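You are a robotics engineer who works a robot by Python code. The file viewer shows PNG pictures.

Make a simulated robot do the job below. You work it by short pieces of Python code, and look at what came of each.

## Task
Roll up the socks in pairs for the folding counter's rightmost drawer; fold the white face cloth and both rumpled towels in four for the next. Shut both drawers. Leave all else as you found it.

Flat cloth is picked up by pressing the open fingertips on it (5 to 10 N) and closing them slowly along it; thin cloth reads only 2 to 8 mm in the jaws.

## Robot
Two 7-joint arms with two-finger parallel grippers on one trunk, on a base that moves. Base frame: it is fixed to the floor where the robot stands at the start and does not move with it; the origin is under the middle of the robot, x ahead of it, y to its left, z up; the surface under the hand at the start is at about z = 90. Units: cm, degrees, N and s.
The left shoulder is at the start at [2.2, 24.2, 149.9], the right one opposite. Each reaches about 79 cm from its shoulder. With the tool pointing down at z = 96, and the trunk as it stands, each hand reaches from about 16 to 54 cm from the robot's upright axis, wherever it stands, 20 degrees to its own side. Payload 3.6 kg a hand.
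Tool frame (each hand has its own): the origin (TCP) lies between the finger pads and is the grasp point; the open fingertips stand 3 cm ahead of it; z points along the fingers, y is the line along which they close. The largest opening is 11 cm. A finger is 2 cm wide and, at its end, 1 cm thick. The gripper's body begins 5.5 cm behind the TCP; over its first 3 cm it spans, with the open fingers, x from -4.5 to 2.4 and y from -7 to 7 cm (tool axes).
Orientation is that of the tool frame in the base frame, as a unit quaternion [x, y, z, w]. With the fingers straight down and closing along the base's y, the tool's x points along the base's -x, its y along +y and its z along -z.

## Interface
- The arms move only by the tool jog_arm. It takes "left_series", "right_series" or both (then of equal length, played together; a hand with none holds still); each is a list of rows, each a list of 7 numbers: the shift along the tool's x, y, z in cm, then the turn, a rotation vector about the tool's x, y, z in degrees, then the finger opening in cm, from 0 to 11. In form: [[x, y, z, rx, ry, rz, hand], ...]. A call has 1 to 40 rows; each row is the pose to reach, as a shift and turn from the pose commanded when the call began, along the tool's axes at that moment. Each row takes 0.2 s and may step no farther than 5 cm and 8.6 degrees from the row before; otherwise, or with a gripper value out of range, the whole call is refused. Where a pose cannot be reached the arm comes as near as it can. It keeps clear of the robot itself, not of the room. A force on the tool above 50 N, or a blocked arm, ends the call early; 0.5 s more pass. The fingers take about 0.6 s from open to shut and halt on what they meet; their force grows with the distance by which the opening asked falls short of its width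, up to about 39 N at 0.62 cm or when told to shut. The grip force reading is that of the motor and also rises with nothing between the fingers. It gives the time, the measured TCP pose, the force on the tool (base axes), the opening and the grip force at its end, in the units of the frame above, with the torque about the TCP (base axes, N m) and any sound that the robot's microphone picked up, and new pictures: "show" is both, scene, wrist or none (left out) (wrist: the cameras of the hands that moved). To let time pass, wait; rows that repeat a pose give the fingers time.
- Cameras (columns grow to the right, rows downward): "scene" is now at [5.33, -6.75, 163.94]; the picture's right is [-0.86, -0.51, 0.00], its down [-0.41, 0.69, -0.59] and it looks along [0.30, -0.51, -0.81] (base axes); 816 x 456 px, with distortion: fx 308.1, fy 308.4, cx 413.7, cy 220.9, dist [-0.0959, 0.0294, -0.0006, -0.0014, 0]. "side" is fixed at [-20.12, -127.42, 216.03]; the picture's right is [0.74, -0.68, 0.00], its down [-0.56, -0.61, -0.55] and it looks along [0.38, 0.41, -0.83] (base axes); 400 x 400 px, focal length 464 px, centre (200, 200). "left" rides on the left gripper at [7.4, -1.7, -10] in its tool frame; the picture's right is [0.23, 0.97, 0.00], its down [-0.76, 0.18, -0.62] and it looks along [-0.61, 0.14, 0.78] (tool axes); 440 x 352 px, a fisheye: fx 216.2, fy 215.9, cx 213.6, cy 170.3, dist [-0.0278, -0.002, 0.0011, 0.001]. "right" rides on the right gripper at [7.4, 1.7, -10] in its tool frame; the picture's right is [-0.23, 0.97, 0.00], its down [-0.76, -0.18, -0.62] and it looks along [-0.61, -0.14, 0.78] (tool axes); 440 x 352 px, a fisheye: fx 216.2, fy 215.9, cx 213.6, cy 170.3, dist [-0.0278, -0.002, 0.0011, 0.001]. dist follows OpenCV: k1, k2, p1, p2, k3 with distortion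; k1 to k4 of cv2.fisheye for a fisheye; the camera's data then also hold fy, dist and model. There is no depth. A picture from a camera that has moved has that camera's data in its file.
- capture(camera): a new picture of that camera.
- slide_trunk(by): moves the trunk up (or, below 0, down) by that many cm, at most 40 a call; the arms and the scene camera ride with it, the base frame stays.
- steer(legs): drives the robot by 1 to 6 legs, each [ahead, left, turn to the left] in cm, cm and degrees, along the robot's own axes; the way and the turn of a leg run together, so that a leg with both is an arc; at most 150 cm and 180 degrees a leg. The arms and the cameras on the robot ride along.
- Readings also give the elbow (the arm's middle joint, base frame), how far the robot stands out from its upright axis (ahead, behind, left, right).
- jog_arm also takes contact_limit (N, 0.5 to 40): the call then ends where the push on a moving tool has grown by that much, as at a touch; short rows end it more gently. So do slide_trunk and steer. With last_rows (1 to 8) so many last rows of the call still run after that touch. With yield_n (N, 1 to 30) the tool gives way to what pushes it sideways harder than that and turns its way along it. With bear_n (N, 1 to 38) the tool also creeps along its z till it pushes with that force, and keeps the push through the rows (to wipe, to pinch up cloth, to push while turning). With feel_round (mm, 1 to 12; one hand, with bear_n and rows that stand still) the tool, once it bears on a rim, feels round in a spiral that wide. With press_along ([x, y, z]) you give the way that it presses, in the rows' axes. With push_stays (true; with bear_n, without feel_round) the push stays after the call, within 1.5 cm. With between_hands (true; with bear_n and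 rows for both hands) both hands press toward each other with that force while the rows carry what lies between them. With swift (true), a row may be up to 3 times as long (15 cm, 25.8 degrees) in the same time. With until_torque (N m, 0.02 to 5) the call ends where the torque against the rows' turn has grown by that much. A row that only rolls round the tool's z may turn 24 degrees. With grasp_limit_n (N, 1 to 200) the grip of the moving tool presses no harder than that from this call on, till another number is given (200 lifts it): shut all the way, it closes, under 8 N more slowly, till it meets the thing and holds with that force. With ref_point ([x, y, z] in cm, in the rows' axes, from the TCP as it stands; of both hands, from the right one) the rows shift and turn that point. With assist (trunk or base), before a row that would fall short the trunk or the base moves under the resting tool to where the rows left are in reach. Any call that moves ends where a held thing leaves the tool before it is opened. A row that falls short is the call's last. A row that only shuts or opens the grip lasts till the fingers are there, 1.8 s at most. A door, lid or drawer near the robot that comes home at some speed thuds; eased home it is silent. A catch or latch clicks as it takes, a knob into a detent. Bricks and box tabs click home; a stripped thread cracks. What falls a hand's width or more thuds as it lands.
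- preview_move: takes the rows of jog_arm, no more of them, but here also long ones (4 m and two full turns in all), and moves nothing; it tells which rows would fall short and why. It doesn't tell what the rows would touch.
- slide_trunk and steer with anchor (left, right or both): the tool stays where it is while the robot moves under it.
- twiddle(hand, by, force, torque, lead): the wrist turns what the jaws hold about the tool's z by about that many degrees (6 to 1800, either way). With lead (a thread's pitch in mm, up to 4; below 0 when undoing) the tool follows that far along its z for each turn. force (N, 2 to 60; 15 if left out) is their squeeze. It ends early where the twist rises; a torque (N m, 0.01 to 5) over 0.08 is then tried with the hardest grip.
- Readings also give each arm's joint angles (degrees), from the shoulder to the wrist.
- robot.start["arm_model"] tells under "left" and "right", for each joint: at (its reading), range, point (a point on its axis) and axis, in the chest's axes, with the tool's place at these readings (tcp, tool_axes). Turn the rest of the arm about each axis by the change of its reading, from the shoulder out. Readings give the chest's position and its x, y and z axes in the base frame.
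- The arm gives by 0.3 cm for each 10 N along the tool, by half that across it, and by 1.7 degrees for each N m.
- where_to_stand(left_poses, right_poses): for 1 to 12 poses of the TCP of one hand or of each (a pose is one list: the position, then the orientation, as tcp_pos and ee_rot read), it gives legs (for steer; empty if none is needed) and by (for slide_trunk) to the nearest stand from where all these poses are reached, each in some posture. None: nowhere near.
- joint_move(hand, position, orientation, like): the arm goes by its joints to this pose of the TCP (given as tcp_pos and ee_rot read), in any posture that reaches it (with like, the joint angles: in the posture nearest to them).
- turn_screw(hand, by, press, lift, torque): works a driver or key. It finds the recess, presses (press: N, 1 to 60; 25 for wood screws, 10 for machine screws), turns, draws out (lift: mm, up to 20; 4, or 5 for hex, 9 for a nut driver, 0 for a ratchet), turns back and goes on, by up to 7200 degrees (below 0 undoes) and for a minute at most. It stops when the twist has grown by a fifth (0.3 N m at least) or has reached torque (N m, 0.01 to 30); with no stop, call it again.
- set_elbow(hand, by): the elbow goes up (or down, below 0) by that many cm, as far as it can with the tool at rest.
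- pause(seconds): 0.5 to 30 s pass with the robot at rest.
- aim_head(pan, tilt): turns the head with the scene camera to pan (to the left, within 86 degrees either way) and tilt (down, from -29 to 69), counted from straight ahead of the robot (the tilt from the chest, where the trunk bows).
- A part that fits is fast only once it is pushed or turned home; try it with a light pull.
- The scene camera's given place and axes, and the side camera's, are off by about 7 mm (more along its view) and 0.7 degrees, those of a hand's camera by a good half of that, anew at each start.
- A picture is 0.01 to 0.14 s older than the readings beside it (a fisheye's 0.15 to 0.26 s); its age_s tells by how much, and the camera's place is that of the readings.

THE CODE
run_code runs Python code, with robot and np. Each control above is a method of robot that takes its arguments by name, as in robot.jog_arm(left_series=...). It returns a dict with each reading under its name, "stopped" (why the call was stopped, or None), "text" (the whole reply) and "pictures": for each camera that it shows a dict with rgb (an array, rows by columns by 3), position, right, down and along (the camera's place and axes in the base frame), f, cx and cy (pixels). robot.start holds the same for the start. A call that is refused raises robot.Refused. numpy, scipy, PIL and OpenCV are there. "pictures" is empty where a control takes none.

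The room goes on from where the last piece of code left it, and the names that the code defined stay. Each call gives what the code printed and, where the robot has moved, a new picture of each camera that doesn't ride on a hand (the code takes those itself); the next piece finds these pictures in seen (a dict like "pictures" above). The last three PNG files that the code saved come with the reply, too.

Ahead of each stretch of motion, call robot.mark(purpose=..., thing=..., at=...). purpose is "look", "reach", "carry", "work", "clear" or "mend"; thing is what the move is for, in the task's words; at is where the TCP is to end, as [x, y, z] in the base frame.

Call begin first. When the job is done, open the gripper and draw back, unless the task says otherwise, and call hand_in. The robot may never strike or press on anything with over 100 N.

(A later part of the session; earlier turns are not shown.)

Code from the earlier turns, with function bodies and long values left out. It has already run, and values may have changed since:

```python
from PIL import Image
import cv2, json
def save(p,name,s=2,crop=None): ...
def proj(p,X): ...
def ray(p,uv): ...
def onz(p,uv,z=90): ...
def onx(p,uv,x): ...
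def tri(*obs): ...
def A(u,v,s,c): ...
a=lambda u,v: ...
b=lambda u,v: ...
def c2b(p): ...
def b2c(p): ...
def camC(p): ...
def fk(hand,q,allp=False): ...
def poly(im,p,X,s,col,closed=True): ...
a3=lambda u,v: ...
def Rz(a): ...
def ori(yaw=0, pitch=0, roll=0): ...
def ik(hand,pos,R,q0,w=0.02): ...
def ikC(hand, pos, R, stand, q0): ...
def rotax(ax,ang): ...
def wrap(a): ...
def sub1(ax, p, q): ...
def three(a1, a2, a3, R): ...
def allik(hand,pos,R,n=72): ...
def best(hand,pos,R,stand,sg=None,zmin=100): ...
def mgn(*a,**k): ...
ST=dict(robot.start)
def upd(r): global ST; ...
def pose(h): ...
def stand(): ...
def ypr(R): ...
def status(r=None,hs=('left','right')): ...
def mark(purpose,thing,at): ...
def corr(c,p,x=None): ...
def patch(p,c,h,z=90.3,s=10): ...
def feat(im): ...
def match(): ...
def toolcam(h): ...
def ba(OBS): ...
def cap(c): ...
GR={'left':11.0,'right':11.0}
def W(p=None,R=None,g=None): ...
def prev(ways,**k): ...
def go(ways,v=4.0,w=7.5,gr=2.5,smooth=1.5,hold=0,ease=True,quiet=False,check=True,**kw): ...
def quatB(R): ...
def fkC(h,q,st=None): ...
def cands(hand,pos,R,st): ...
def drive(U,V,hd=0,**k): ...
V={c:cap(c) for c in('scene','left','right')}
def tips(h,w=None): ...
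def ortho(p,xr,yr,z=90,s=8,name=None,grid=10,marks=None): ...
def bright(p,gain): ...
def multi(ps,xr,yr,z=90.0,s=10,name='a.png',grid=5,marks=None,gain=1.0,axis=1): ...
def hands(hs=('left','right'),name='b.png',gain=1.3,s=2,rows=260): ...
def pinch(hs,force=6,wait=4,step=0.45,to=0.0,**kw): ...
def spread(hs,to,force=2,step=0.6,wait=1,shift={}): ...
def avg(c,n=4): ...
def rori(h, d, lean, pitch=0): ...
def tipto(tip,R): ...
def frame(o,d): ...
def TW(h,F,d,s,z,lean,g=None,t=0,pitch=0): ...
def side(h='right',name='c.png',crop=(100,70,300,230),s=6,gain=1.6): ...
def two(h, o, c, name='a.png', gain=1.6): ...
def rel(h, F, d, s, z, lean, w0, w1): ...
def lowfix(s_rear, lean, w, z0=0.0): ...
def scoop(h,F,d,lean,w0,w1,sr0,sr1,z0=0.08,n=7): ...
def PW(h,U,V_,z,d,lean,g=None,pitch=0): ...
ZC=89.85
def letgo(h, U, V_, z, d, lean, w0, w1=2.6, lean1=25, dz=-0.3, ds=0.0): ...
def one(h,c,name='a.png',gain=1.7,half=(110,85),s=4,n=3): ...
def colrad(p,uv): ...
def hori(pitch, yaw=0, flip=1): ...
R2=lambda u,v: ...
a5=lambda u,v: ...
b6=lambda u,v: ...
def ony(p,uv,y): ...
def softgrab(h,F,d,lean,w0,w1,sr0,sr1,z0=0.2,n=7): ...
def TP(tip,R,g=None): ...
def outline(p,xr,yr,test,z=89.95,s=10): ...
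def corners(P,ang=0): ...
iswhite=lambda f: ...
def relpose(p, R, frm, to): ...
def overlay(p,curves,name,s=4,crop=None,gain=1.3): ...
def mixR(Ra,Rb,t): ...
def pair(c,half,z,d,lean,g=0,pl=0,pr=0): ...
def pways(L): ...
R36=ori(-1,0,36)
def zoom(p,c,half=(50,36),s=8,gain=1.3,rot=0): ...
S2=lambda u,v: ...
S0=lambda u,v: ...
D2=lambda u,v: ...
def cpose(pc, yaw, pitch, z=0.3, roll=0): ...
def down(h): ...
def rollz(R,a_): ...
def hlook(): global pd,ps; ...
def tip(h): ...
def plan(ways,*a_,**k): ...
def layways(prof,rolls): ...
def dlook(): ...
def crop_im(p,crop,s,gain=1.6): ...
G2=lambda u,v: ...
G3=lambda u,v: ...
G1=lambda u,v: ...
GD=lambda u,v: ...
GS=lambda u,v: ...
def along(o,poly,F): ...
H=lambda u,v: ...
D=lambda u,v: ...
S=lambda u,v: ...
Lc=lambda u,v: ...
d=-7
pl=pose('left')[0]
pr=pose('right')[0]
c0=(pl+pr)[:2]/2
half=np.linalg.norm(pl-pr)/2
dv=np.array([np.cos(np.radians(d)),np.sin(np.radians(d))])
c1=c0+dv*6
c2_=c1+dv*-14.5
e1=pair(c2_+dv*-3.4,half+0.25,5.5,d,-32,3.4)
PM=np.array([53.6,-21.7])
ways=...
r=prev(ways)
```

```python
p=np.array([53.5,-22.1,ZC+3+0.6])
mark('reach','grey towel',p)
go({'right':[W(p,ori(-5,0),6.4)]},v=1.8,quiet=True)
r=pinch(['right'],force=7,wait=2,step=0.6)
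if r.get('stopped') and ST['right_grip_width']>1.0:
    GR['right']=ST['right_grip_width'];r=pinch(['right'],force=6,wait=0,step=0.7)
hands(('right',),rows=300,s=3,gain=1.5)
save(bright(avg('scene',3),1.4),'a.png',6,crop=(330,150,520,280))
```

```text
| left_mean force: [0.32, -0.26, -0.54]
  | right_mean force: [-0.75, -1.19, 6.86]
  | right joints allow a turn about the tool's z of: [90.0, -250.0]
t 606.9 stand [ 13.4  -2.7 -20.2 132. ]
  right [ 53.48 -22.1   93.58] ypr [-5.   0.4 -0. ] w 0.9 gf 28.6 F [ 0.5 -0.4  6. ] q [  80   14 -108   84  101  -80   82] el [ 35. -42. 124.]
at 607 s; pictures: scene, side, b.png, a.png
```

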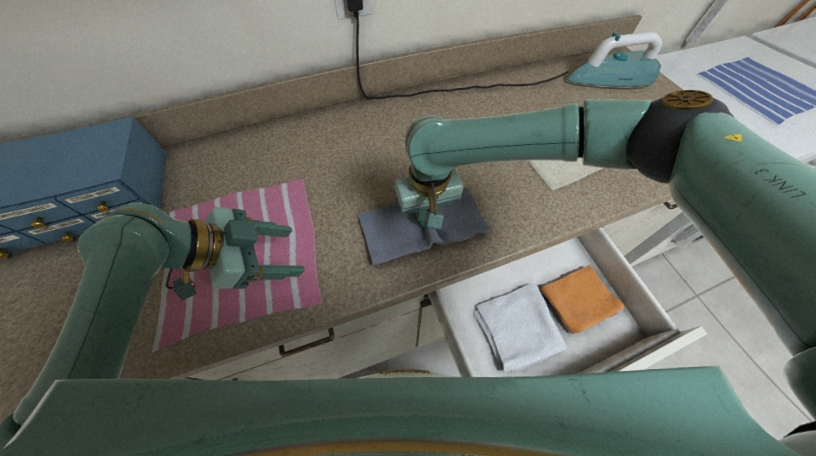

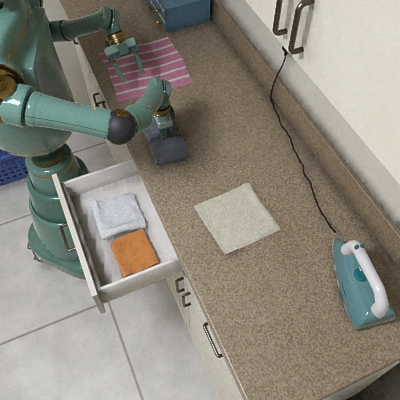

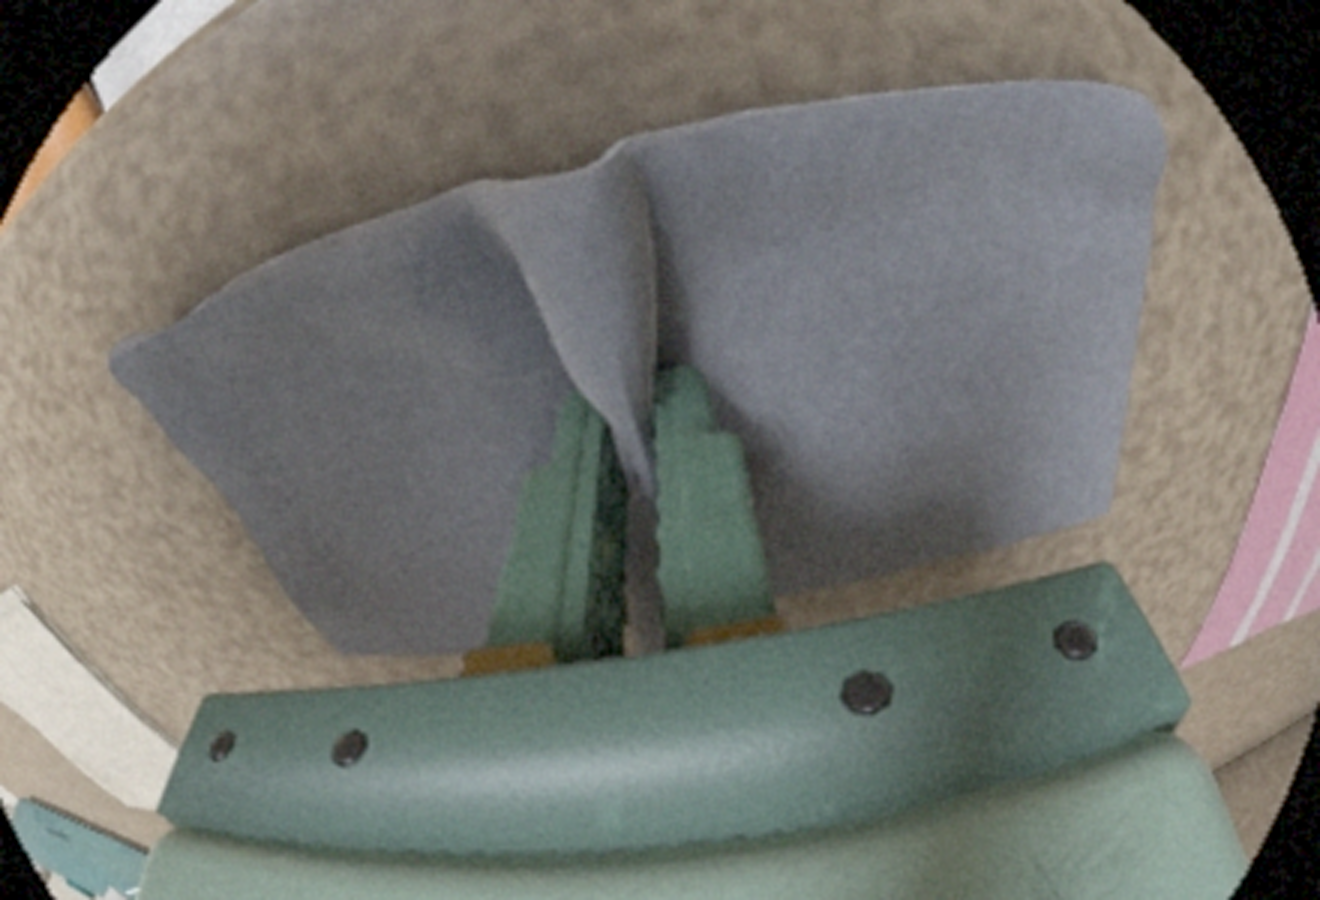

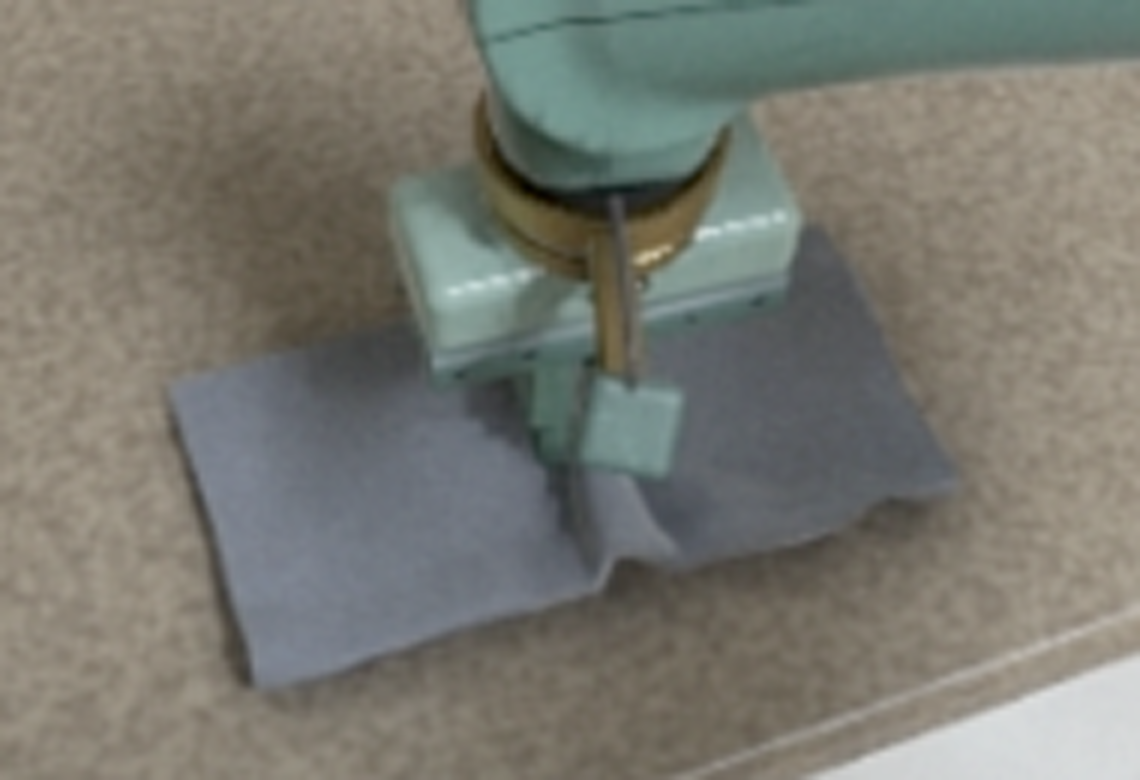

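```python
print(status() if callable(status) else status)
print(pose('right'), GR, stand())
```

```text
t 606.9 stand [ 13.4  -2.7 -20.2 132. ]
  left [ 51.87   5.09 100.04] ypr [-87.7  42.3   3.1] w 6.89 gf 0.0 F [ 0.5 -0.2 -0.6] q [ -9  29   1 131  90 -98 -13] el [ 28.  34. 105.]
  right [ 53.48 -22.1   93.58] ypr [-5.   0.4 -0. ] w 0.9 gf 28.6 F [ 0.5 -0.4  6. ] q [  80   14 -108   84  101  -80   82] el [ 35. -42. 124.]
None
(array([ 53.48, -22.1 ,  93.58]), array([[-1.  ,  0.09,  0.01],
       [ 0.09,  1.  , -0.  ],
       [-0.01, -0.  , -1.  ]])) {'left': 7.0, 'right': 0.0} [ 13.37  -2.67 -20.2  132.02]
at 607 s; pictures: none, as the robot has not moved
```

```python
p0,R0_=pose('right')
mark('work','grey towel',p0+[-1.5,-1.5,16])
r=go({'right':[W(p0+[0,0,11],R0_),W(p0+[-1.5,-1.5,16],R0_)]},v=1.8)
ps=avg('scene',3);pd=avg('side',3)
V['scene']=ps;V['side']=pd
V['left']=avg('left',2);V['right']=avg('right',2)
save(bright(ps,1.4),'a.png',2)
save(np.concatenate([bright(V[h],1.4)['rgb'] for h in ('left','right')],1),'b.png',2)
save(bright(pd,1.2),'c.png',3)
```

```text
| right joints allow a turn about the tool's z of: [120.0, -290.0]
t 609.4 stand [ 13.4  -2.7 -20.2 132. ]
  right [ 51.99 -23.69 109.27] ypr [-5.   0.3  0.2] w 0.87 gf 27.4 F [-0.2 -0.7 -0.9] q [  99   22 -103  100  121  -93   89] el [ 34. -46. 134.]
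at 611 s; pictures: scene, side, a.png, b.png, c.png
```

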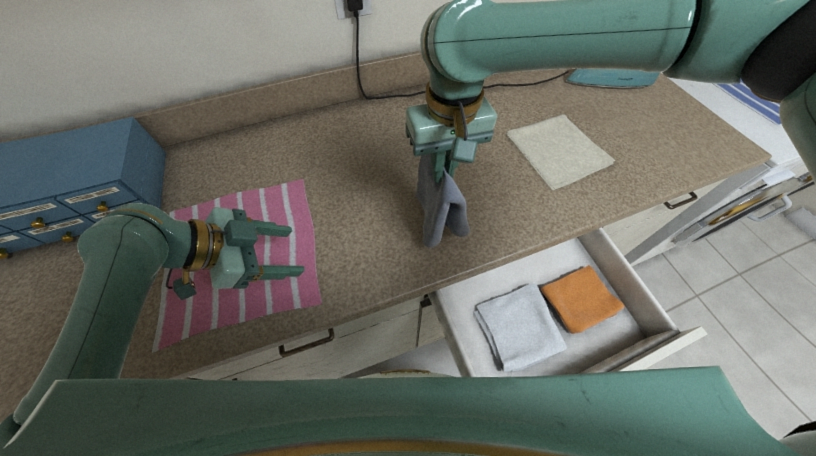

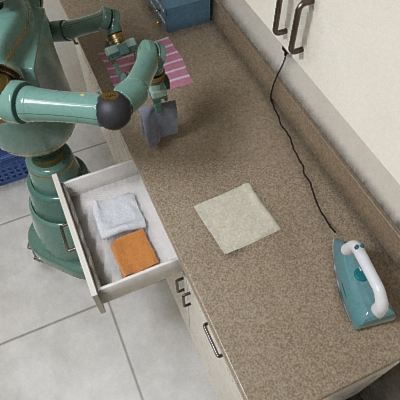

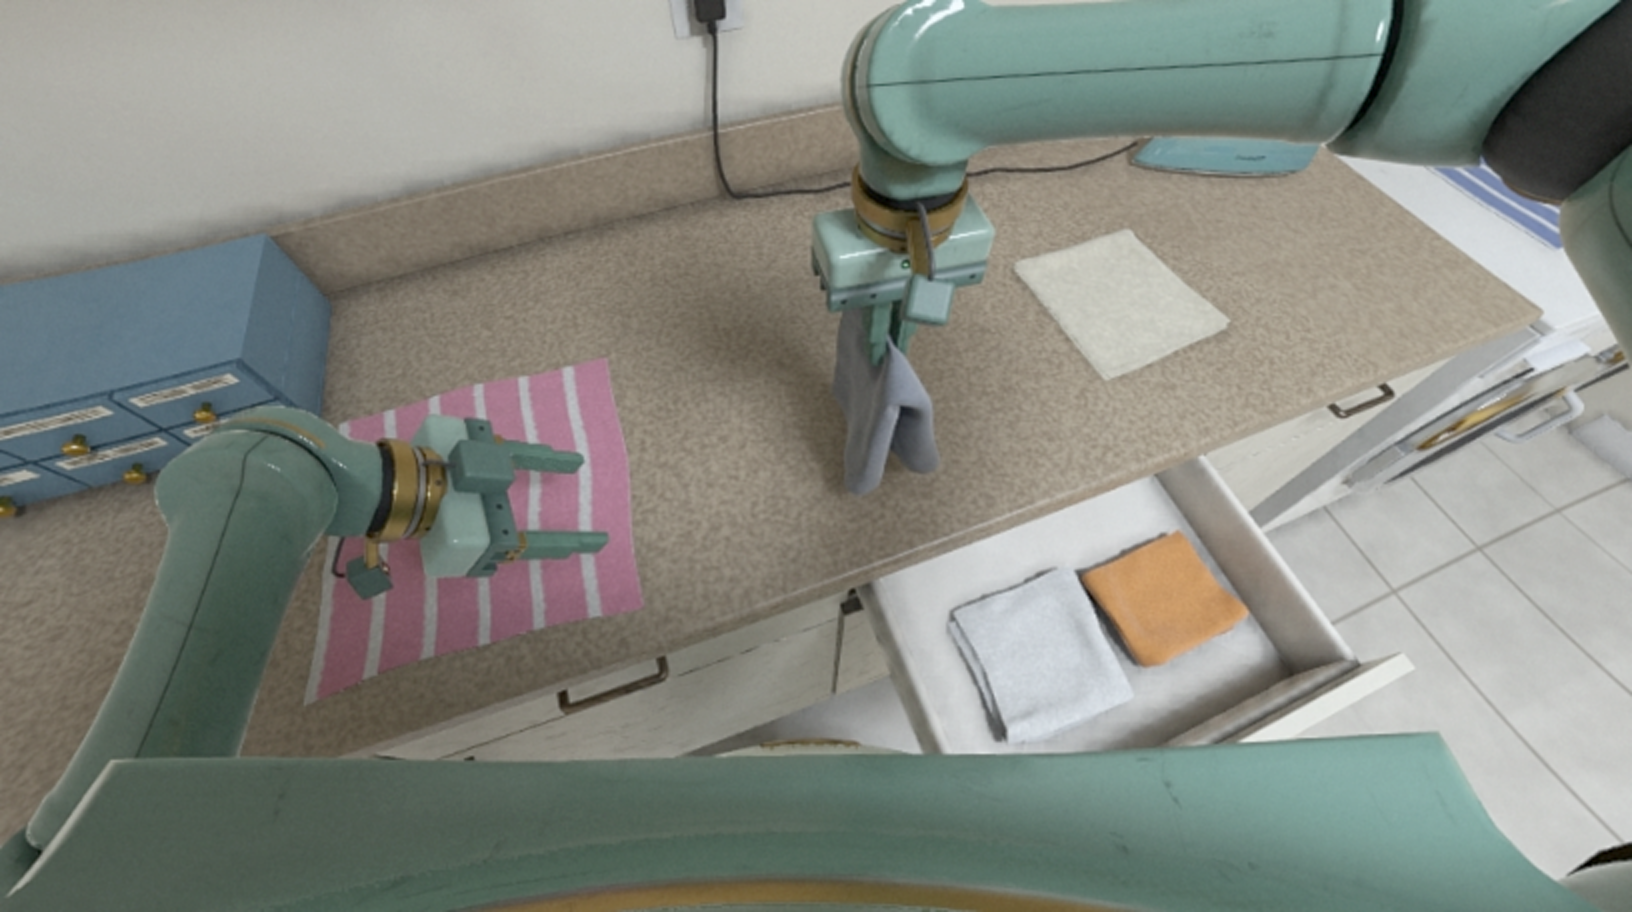

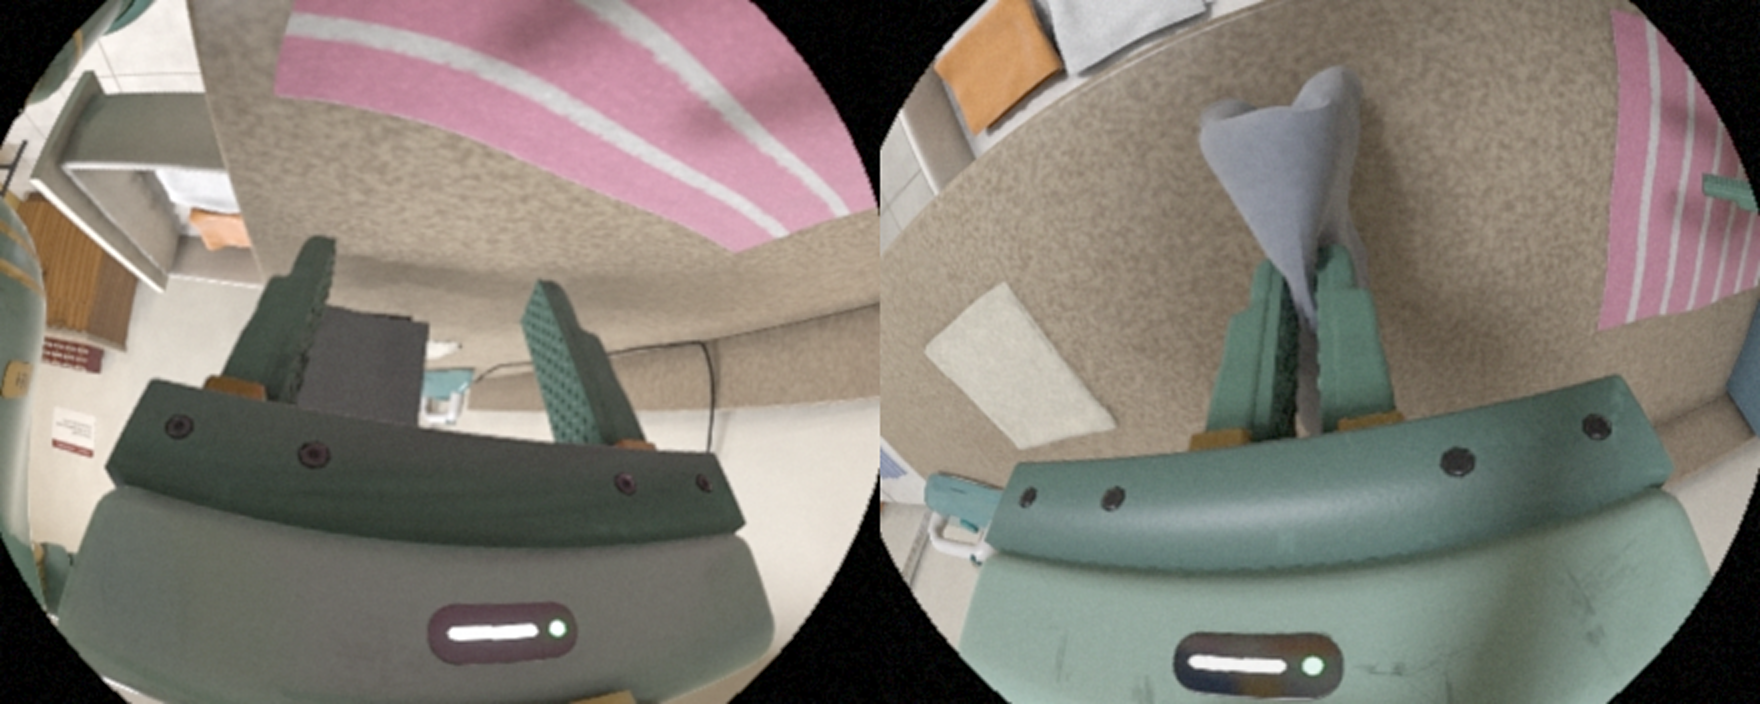

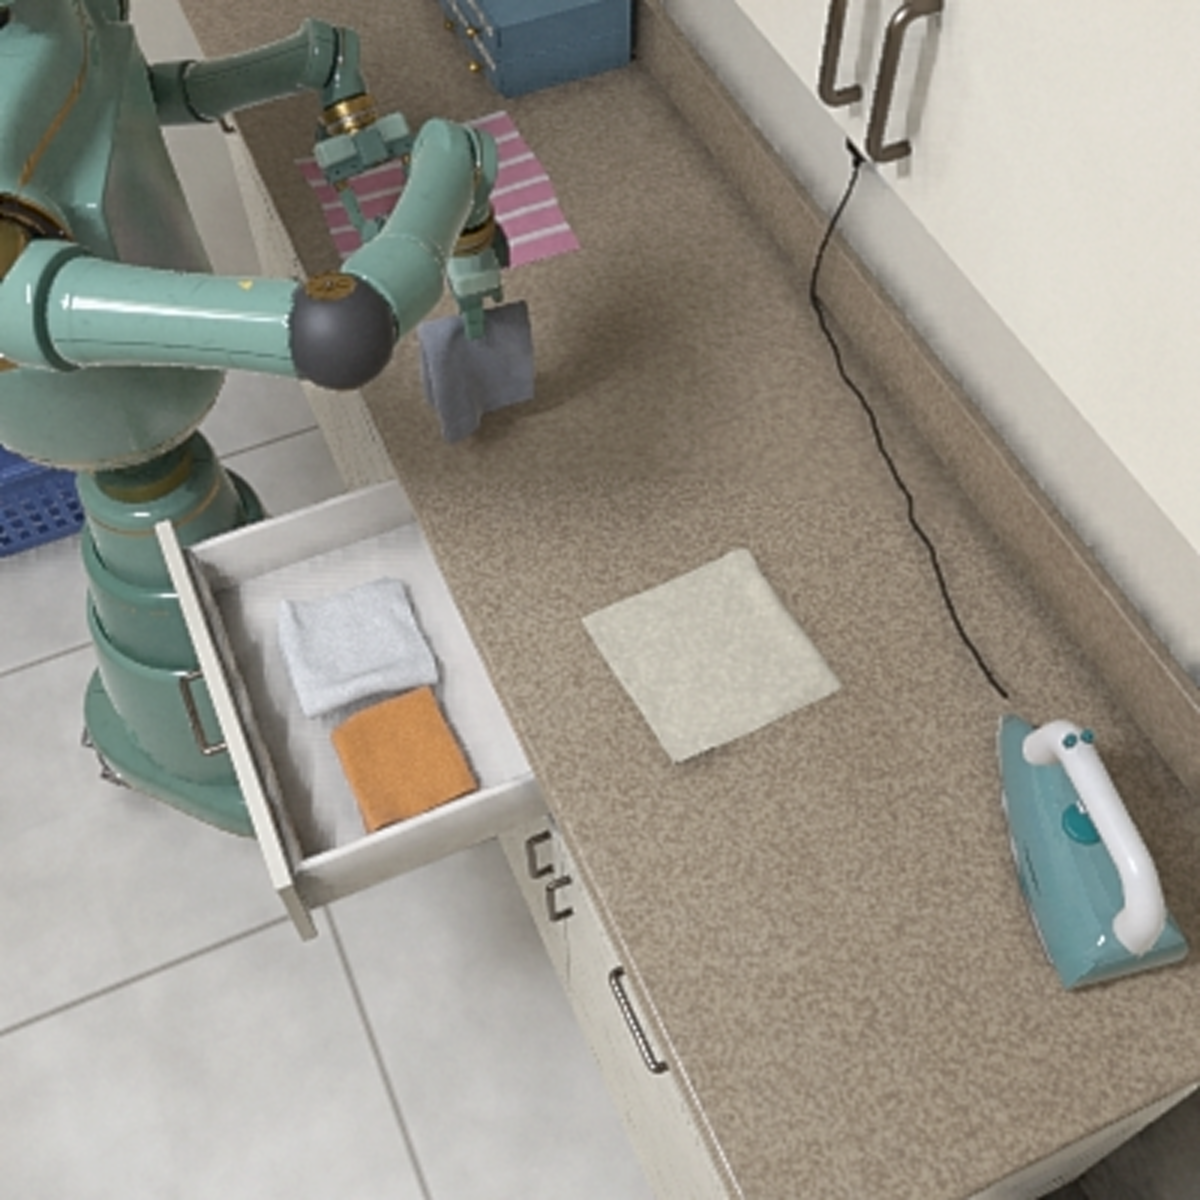

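```python
a=bright(ps,1.7)['rgb'][130:260,395:495]
b=bright(pd,1.4)['rgb'][85:160,125:190]
a=cv2.resize(a,None,fx=7,fy=7,interpolation=cv2.INTER_CUBIC)
b=cv2.resize(b,(int(65*910/75),910),interpolation=cv2.INTER_CUBIC)
Image.fromarray(np.concatenate([a,b],1)).save('a.png')
```

```text
at 611 s; pictures: a.png
```

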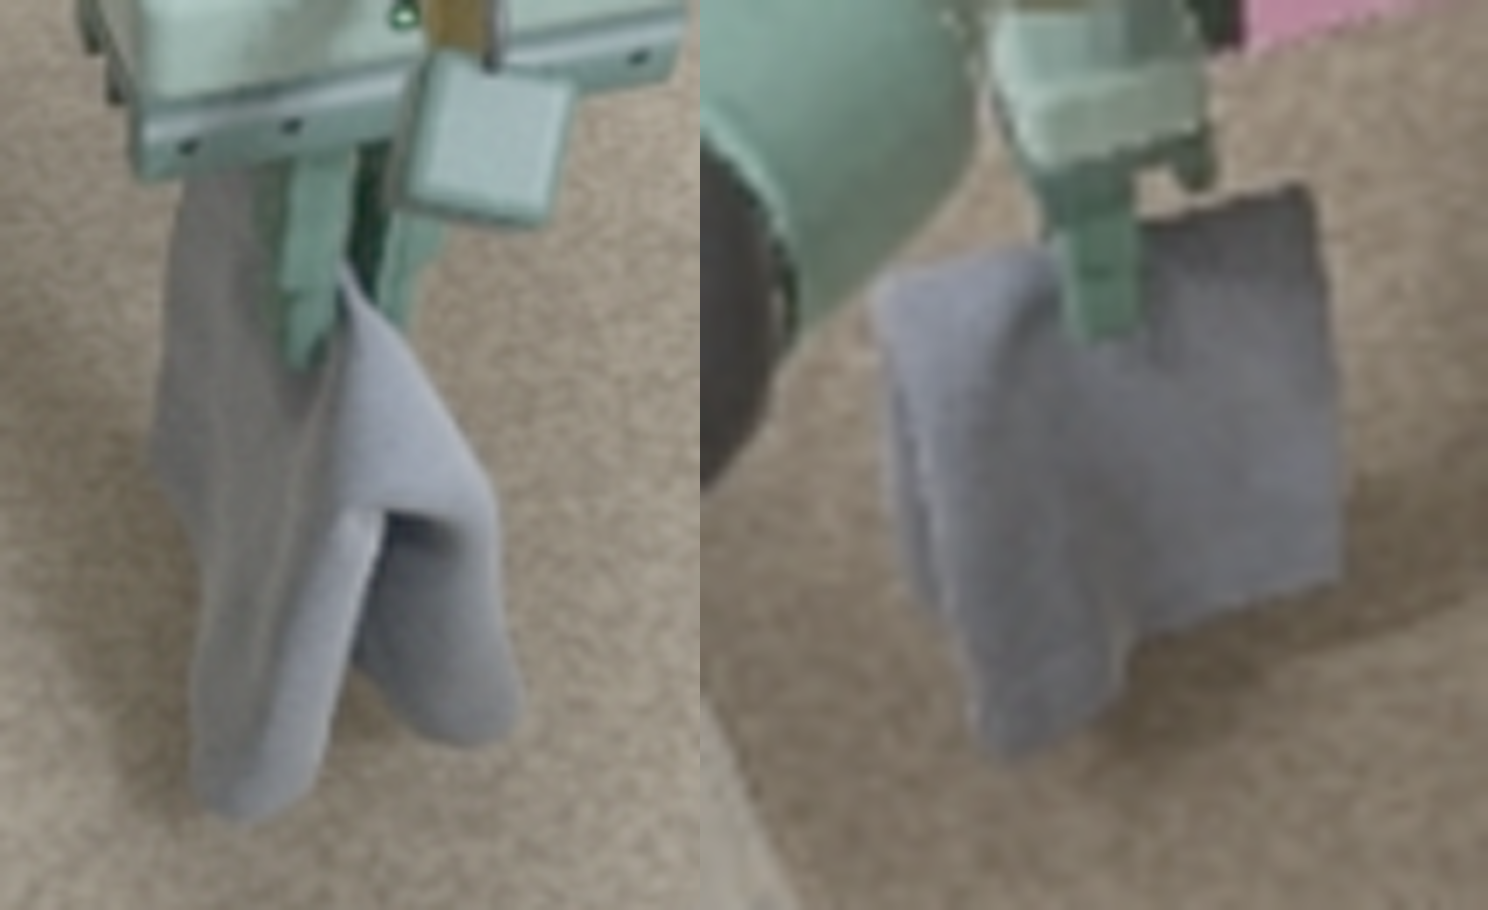

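```python
print('near right',tri((ps,(461.4,234.5)),(pd,(150.6,147.2))))
print('tip',tip('right'), proj(pd,tip('right')),proj(ps,tip('right')))
for z in (92,93,94):
    print(z,'nearL',onz(ps,(429.3,246),z),'farL',onz(ps,(416.4,195.7),z),'farR',onz(pd,(177.8,132.8),z),'nearR',onz(pd,(150.6,147.2),z),onz(ps,(461.4,234.5),z))
# white cloth corners
for n,uv in dict(farL=(474,306),farR=(533,284),nearR=(566,349),nearL=(503,371)).items():
    print(n,onz(ps,uv,75))
```

```text
near right (array([ 47.02, -26.73,  92.93]), array([0.01, 0.01]))
tip [ 52.   -23.69 106.27] [[157.66 109.22]] [[442.77 175.05]]
92 nearL [[ 47.36 -20.2   92.  ]] farL [[ 59.36 -22.26  92.  ]] farR [[ 58.37 -23.85  92.  ]] nearR [[ 47.23 -25.97  92.  ]] [[ 47.43 -27.09  92.  ]]
93 nearL [[ 46.91 -19.95  93.  ]] farL [[ 58.68 -21.97  93.  ]] farR [[ 58.06 -24.68  93.  ]] nearR [[ 47.01 -26.79  93.  ]] [[ 46.98 -26.71  93.  ]]
94 nearL [[ 46.46 -19.7   94.  ]] farL [[ 58.   -21.68  94.  ]] farR [[ 57.75 -25.52  94.  ]] nearR [[ 46.8  -27.61  94.  ]] [[ 46.52 -26.33  94.  ]]
farL [[ 37.05 -28.08  75.  ]]
farR [[ 36.5 -43.9  75. ]]
nearR [[ 20.68 -42.77  75.  ]]
nearL [[ 22.21 -27.58  75.  ]]
at 611 s; pictures: none, as the robot has not moved
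```

```python
U=29.5
wc=[TP((43,-41,106),ori(-3,0,4)),TP((30.5,-45,105.3),ori(-1,0,9)),TP((U,-39,99.5),ori(-1,0,13)),TP((U,-28,91.0),ori(-1,0,18))]
wl=[TP((U,-28,88.4),ori(-1,0,26)),TP((U,-33.2,87.1),ori(-1,0,33)),TP((U,-37.4,84.0),ori(-1,0,36)),TP((U,-40,80.4),ori(-1,0,36)),TP((U,-41.6,76.5),ori(-1,0,36))]
r=prev({'right':wc+wl},v=3)
if 'every row' in r['text']:
    mark('carry','grey towel',wc[-1][0])
    r=go({'right':wc},v=3)
    dlook()
```

```text
28 rows: every row is in reach
  | right joints allow a turn about the tool's z of: [100.0, -250.0]
t 615.4 stand [ 13.4  -2.7 -20.2 132.1]
  right [ 29.41 -28.92  93.96] ypr [-1.1 -0.3 17.8] w 0.84 gf 27.6 F [ 0.1 -0.9 -0.8] q [  70   61 -112  132   79  -63   74] el [ 15. -56. 124.]
at 616 s; pictures: scene, side, b.png, a.png
```

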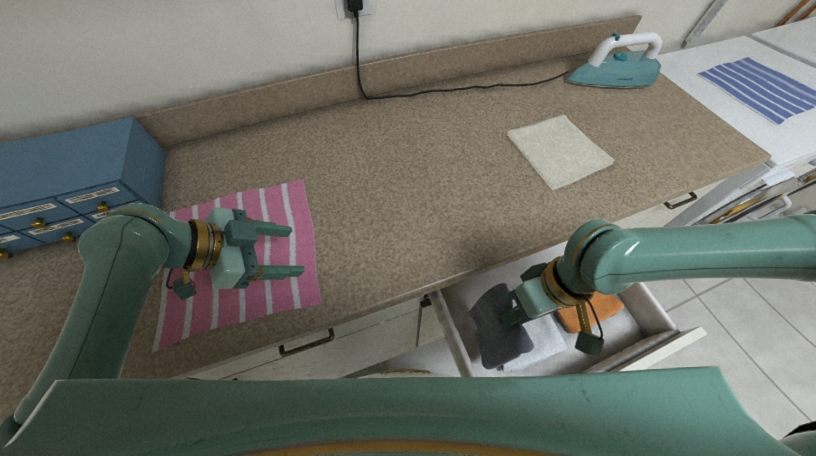

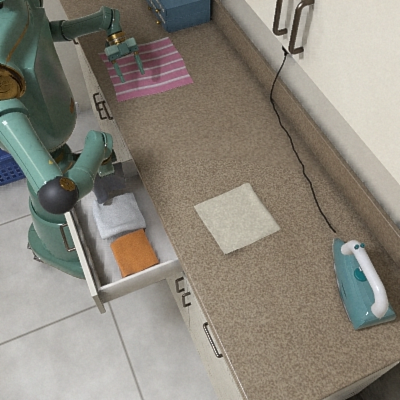

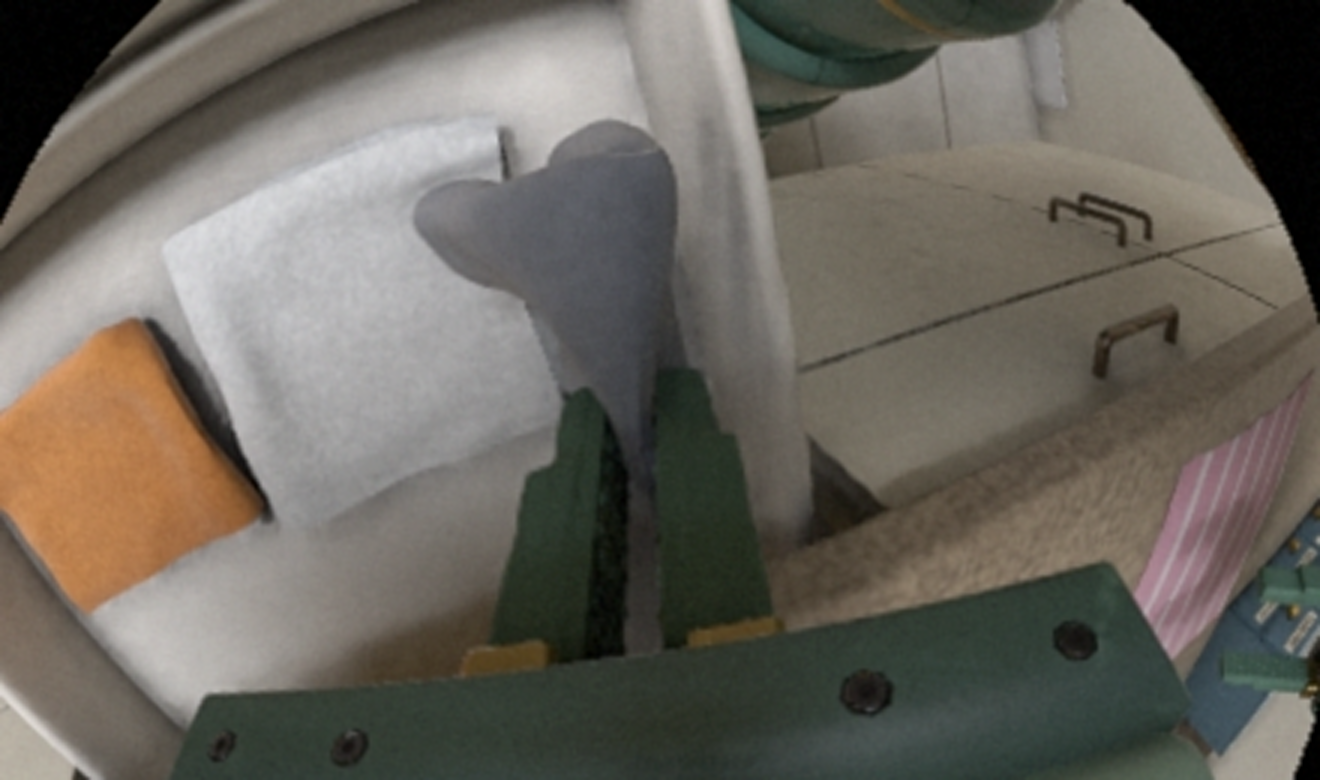

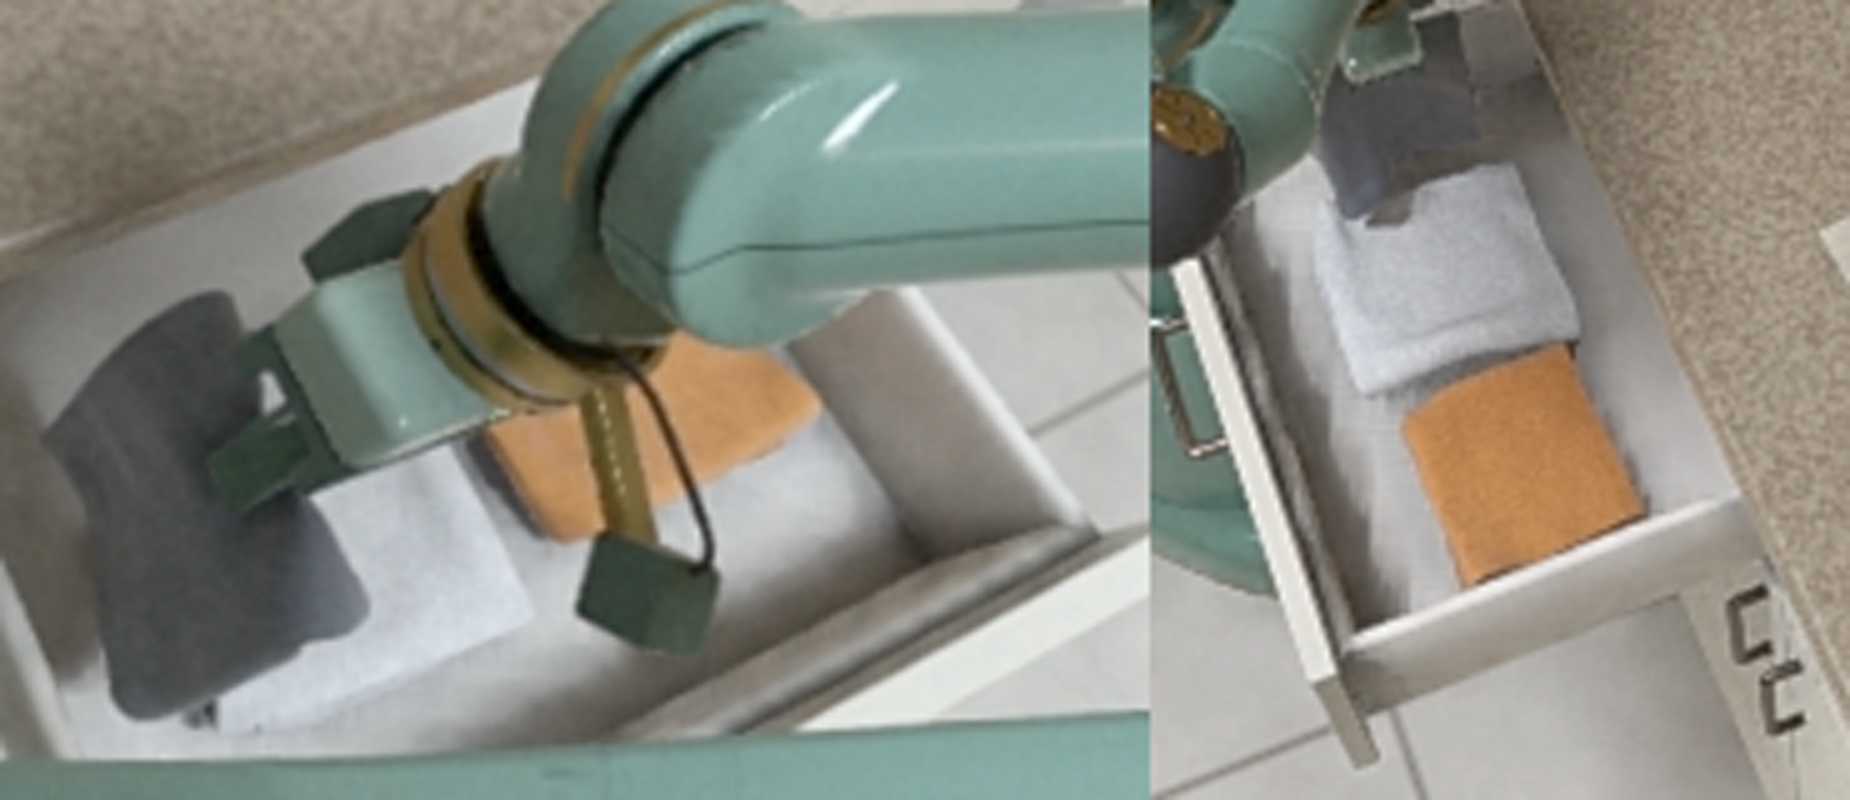

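```python
ps=seen['scene'];pd=seen['side']
ps=avg('scene',3);pd=avg('side',3)
print(tri((V['right'],(141,71)),(pd,(100,203))))
for z in (77,78,79):
    print(z,'farR',onz(pd,(125.6,187),z),'midR',onz(pd,(110,194),z),'nearR',onz(V['right'],(141,71),z),'nearL',onz(V['right'],(203,42),z),onz(ps,(460+130/5,225+715/5),z),'farL',onz(ps,(460+45/5,225+435/5),z))
print([onz(V['right'],(u/3,v/3),75) for u,v in [(498,125),(165,245),(300,530),(560,430)]])
b=bright(pd,1.6)['rgb'][155:225,85:145]
Image.fromarray(cv2.resize(b,None,fx=12,fy=12,interpolation=cv2.INTER_CUBIC)).save('a.png')
```

```text
(array([ 24.73, -31.43,  78.76]), array([0.07, 0.07]))
77 farR [[ 35.38 -27.44  77.  ]] midR [[ 29.2 -28.   77. ]] nearR [[ 24.97 -31.51  77.  ]] nearL [[ 24.05 -23.41  77.  ]] [[ 24.09 -24.02  77.  ]] farL [[ 35.86 -25.85  77.  ]]
78 farR [[ 35.27 -28.16  78.  ]] midR [[ 29.14 -28.72  78.  ]] nearR [[ 24.87 -31.46  78.  ]] nearL [[ 23.99 -23.67  78.  ]] [[ 24.08 -23.77  78.  ]] farL [[ 35.68 -25.58  78.  ]]
79 farR [[ 35.16 -28.88  79.  ]] midR [[ 29.07 -29.43  79.  ]] nearR [[ 24.78 -31.41  79.  ]] nearL [[ 23.93 -23.92  79.  ]] [[ 24.07 -23.52  79.  ]] farL [[ 35.49 -25.3   79.  ]]
[array([[ 22.63, -27.43,  75.  ]]), array([[ 20.92, -42.84,  75.  ]]), array([[ 36.89, -43.85,  75.  ]]), array([[ 37.55, -29.36,  75.  ]])]
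at 616 s; pictures: a.png
```

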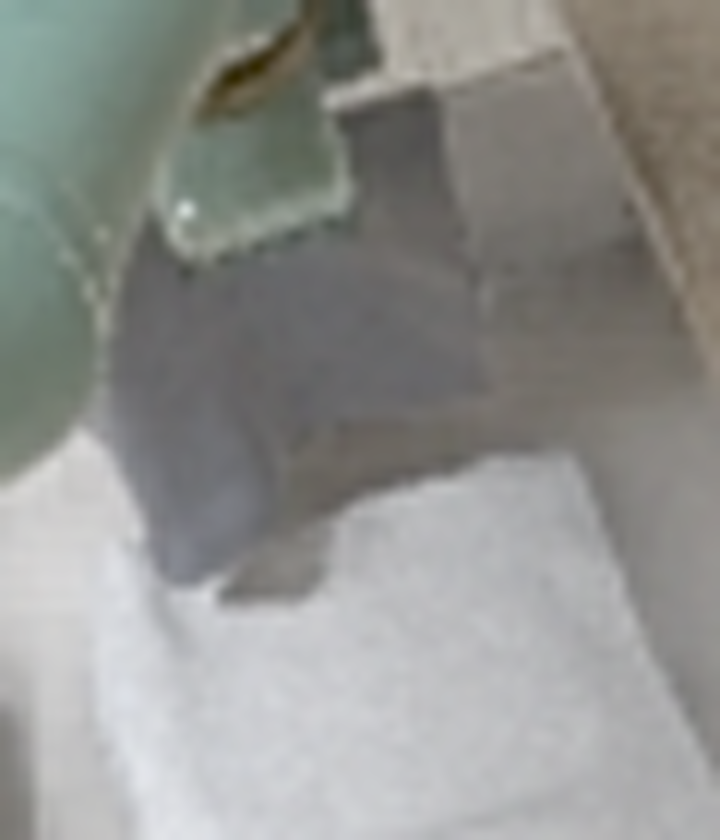

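```python
wl=[TP((U,-26.9,88.0),ori(-1,0,26)),TP((U,-28.5,87.0),ori(-1,0,30)),TP((U,-33.2,86.2),ori(-1,0,34)),TP((U,-37.6,83.5),ori(-1,0,36)),TP((U,-40.3,80.2),ori(-1,0,36)),TP((U,-42.0,76.7),ori(-1,0,36))]
r=prev({'right':wl},v=1.6)
if 'every row' in r['text']:
    mark('carry','grey towel',wl[-1][0])
    r=go({'right':wl},v=1.6)
    dlook()
```

```text
17 rows: every row is in reach
  | right joints allow a turn about the tool's z of: [200.0, -160.0]
t 619.4 stand [ 13.4  -2.7 -20.2 132. ]
  right [ 29.57 -43.71  79.08] ypr [-0.9 -0.  36.2] w 0.84 gf 27.4 F [ 0.4 -0.7  0.4] q [  48   58 -101   75  142  -53  -20] el [ 13. -55. 118.]
at 619 s; pictures: scene, side, b.png, a.png
```

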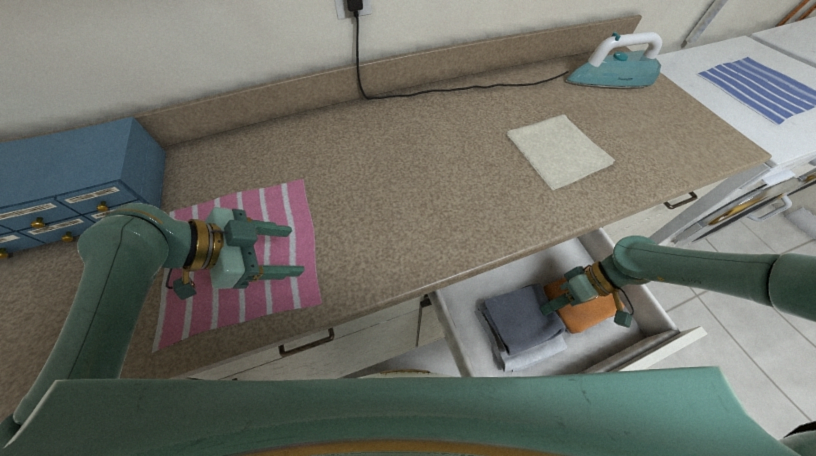

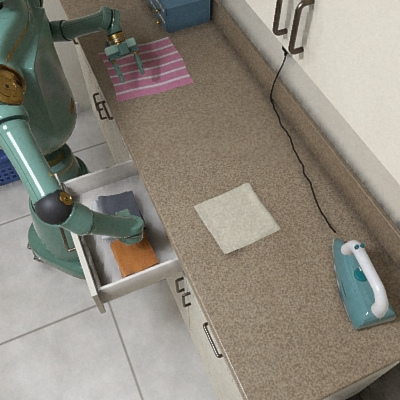

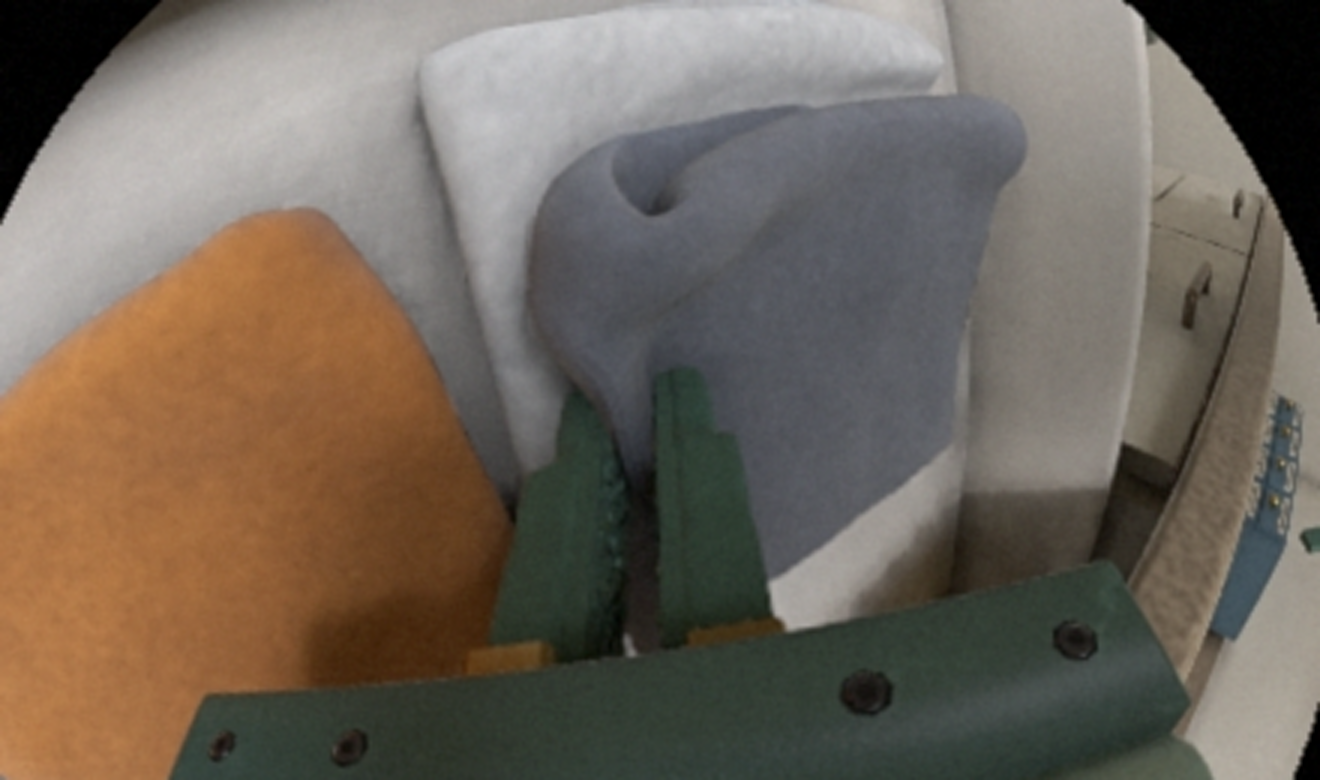

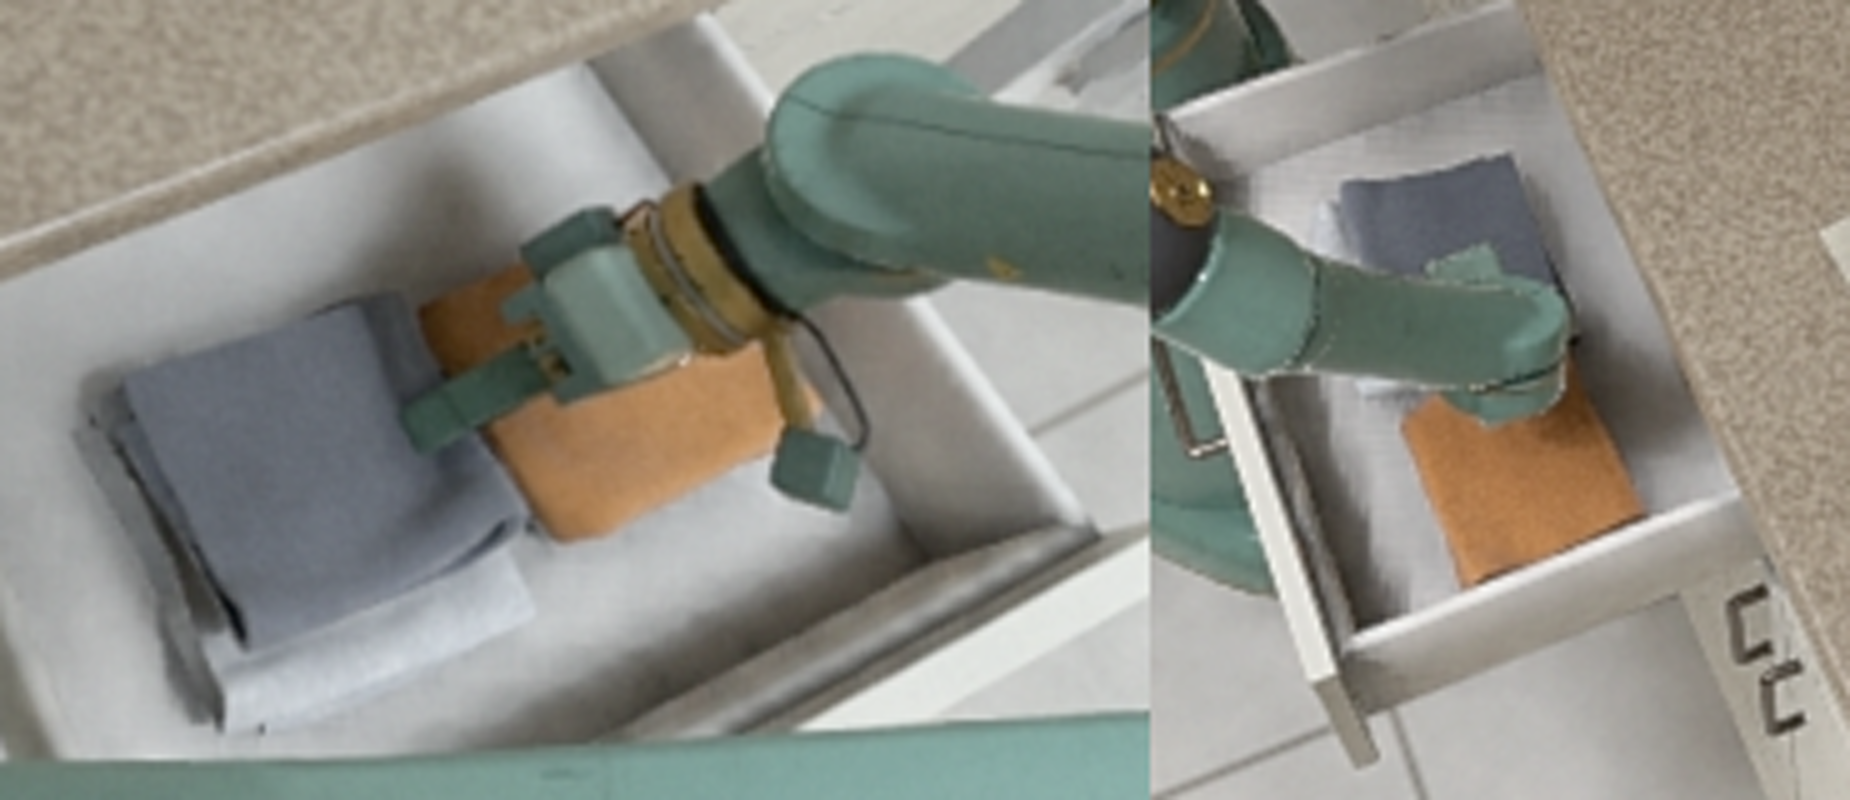

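```python
t0=np.array([U,-42.0,76.7])
wr=[TP(t0+[0,dv,dz],R36,g) for dv,dz,g in [(0,0.2,1.4),(-0.6,0.55,2.5),(-1.6,1.1,3.6),(-3.2,1.9,3.6)]]
wu=[TP((U,-47,82.5),ori(-1,0,32),3.6),TP((27,-46.5,93),ori(-1,0,14),3.0)]
r=prev({'right':wr+wu},v=2)
if 'every row' in r['text']:
    mark('clear','grey towel',wu[-1][0])
    r=go({'right':wr},v=0.9,gr=1,smooth=0,ease=False)
    r=go({'right':wu},v=3)
    dlook()
```

```text
12 rows: every row is in reach
  | right joints allow a turn about the tool's z of: [200.0, -160.0]
t 620.8 stand [ 13.4  -2.7 -20.2 132. ]
  right [ 29.48 -46.99  81.05] ypr [-0.9 -0.  36.2] w 3.64 gf 0.1 F [ 0.8 -0.8 -0.3] q [  49   61 -100   74  144  -59  -20] el [ 12. -55. 119.]
  | right joints allow a turn about the tool's z of: [140.0, -200.0]
t 622.7 stand [ 13.4  -2.7 -20.2 132. ]
  right [ 26.92 -47.17  95.92] ypr [-1.4  0.4 13.6] w 3.05 gf 0.0 F [ 0.2 -0.7 -0.2] q [  69   86 -101  120  102  -67   31] el [  3. -57. 129.]
at 623 s; pictures: scene, side, b.png, a.png
```

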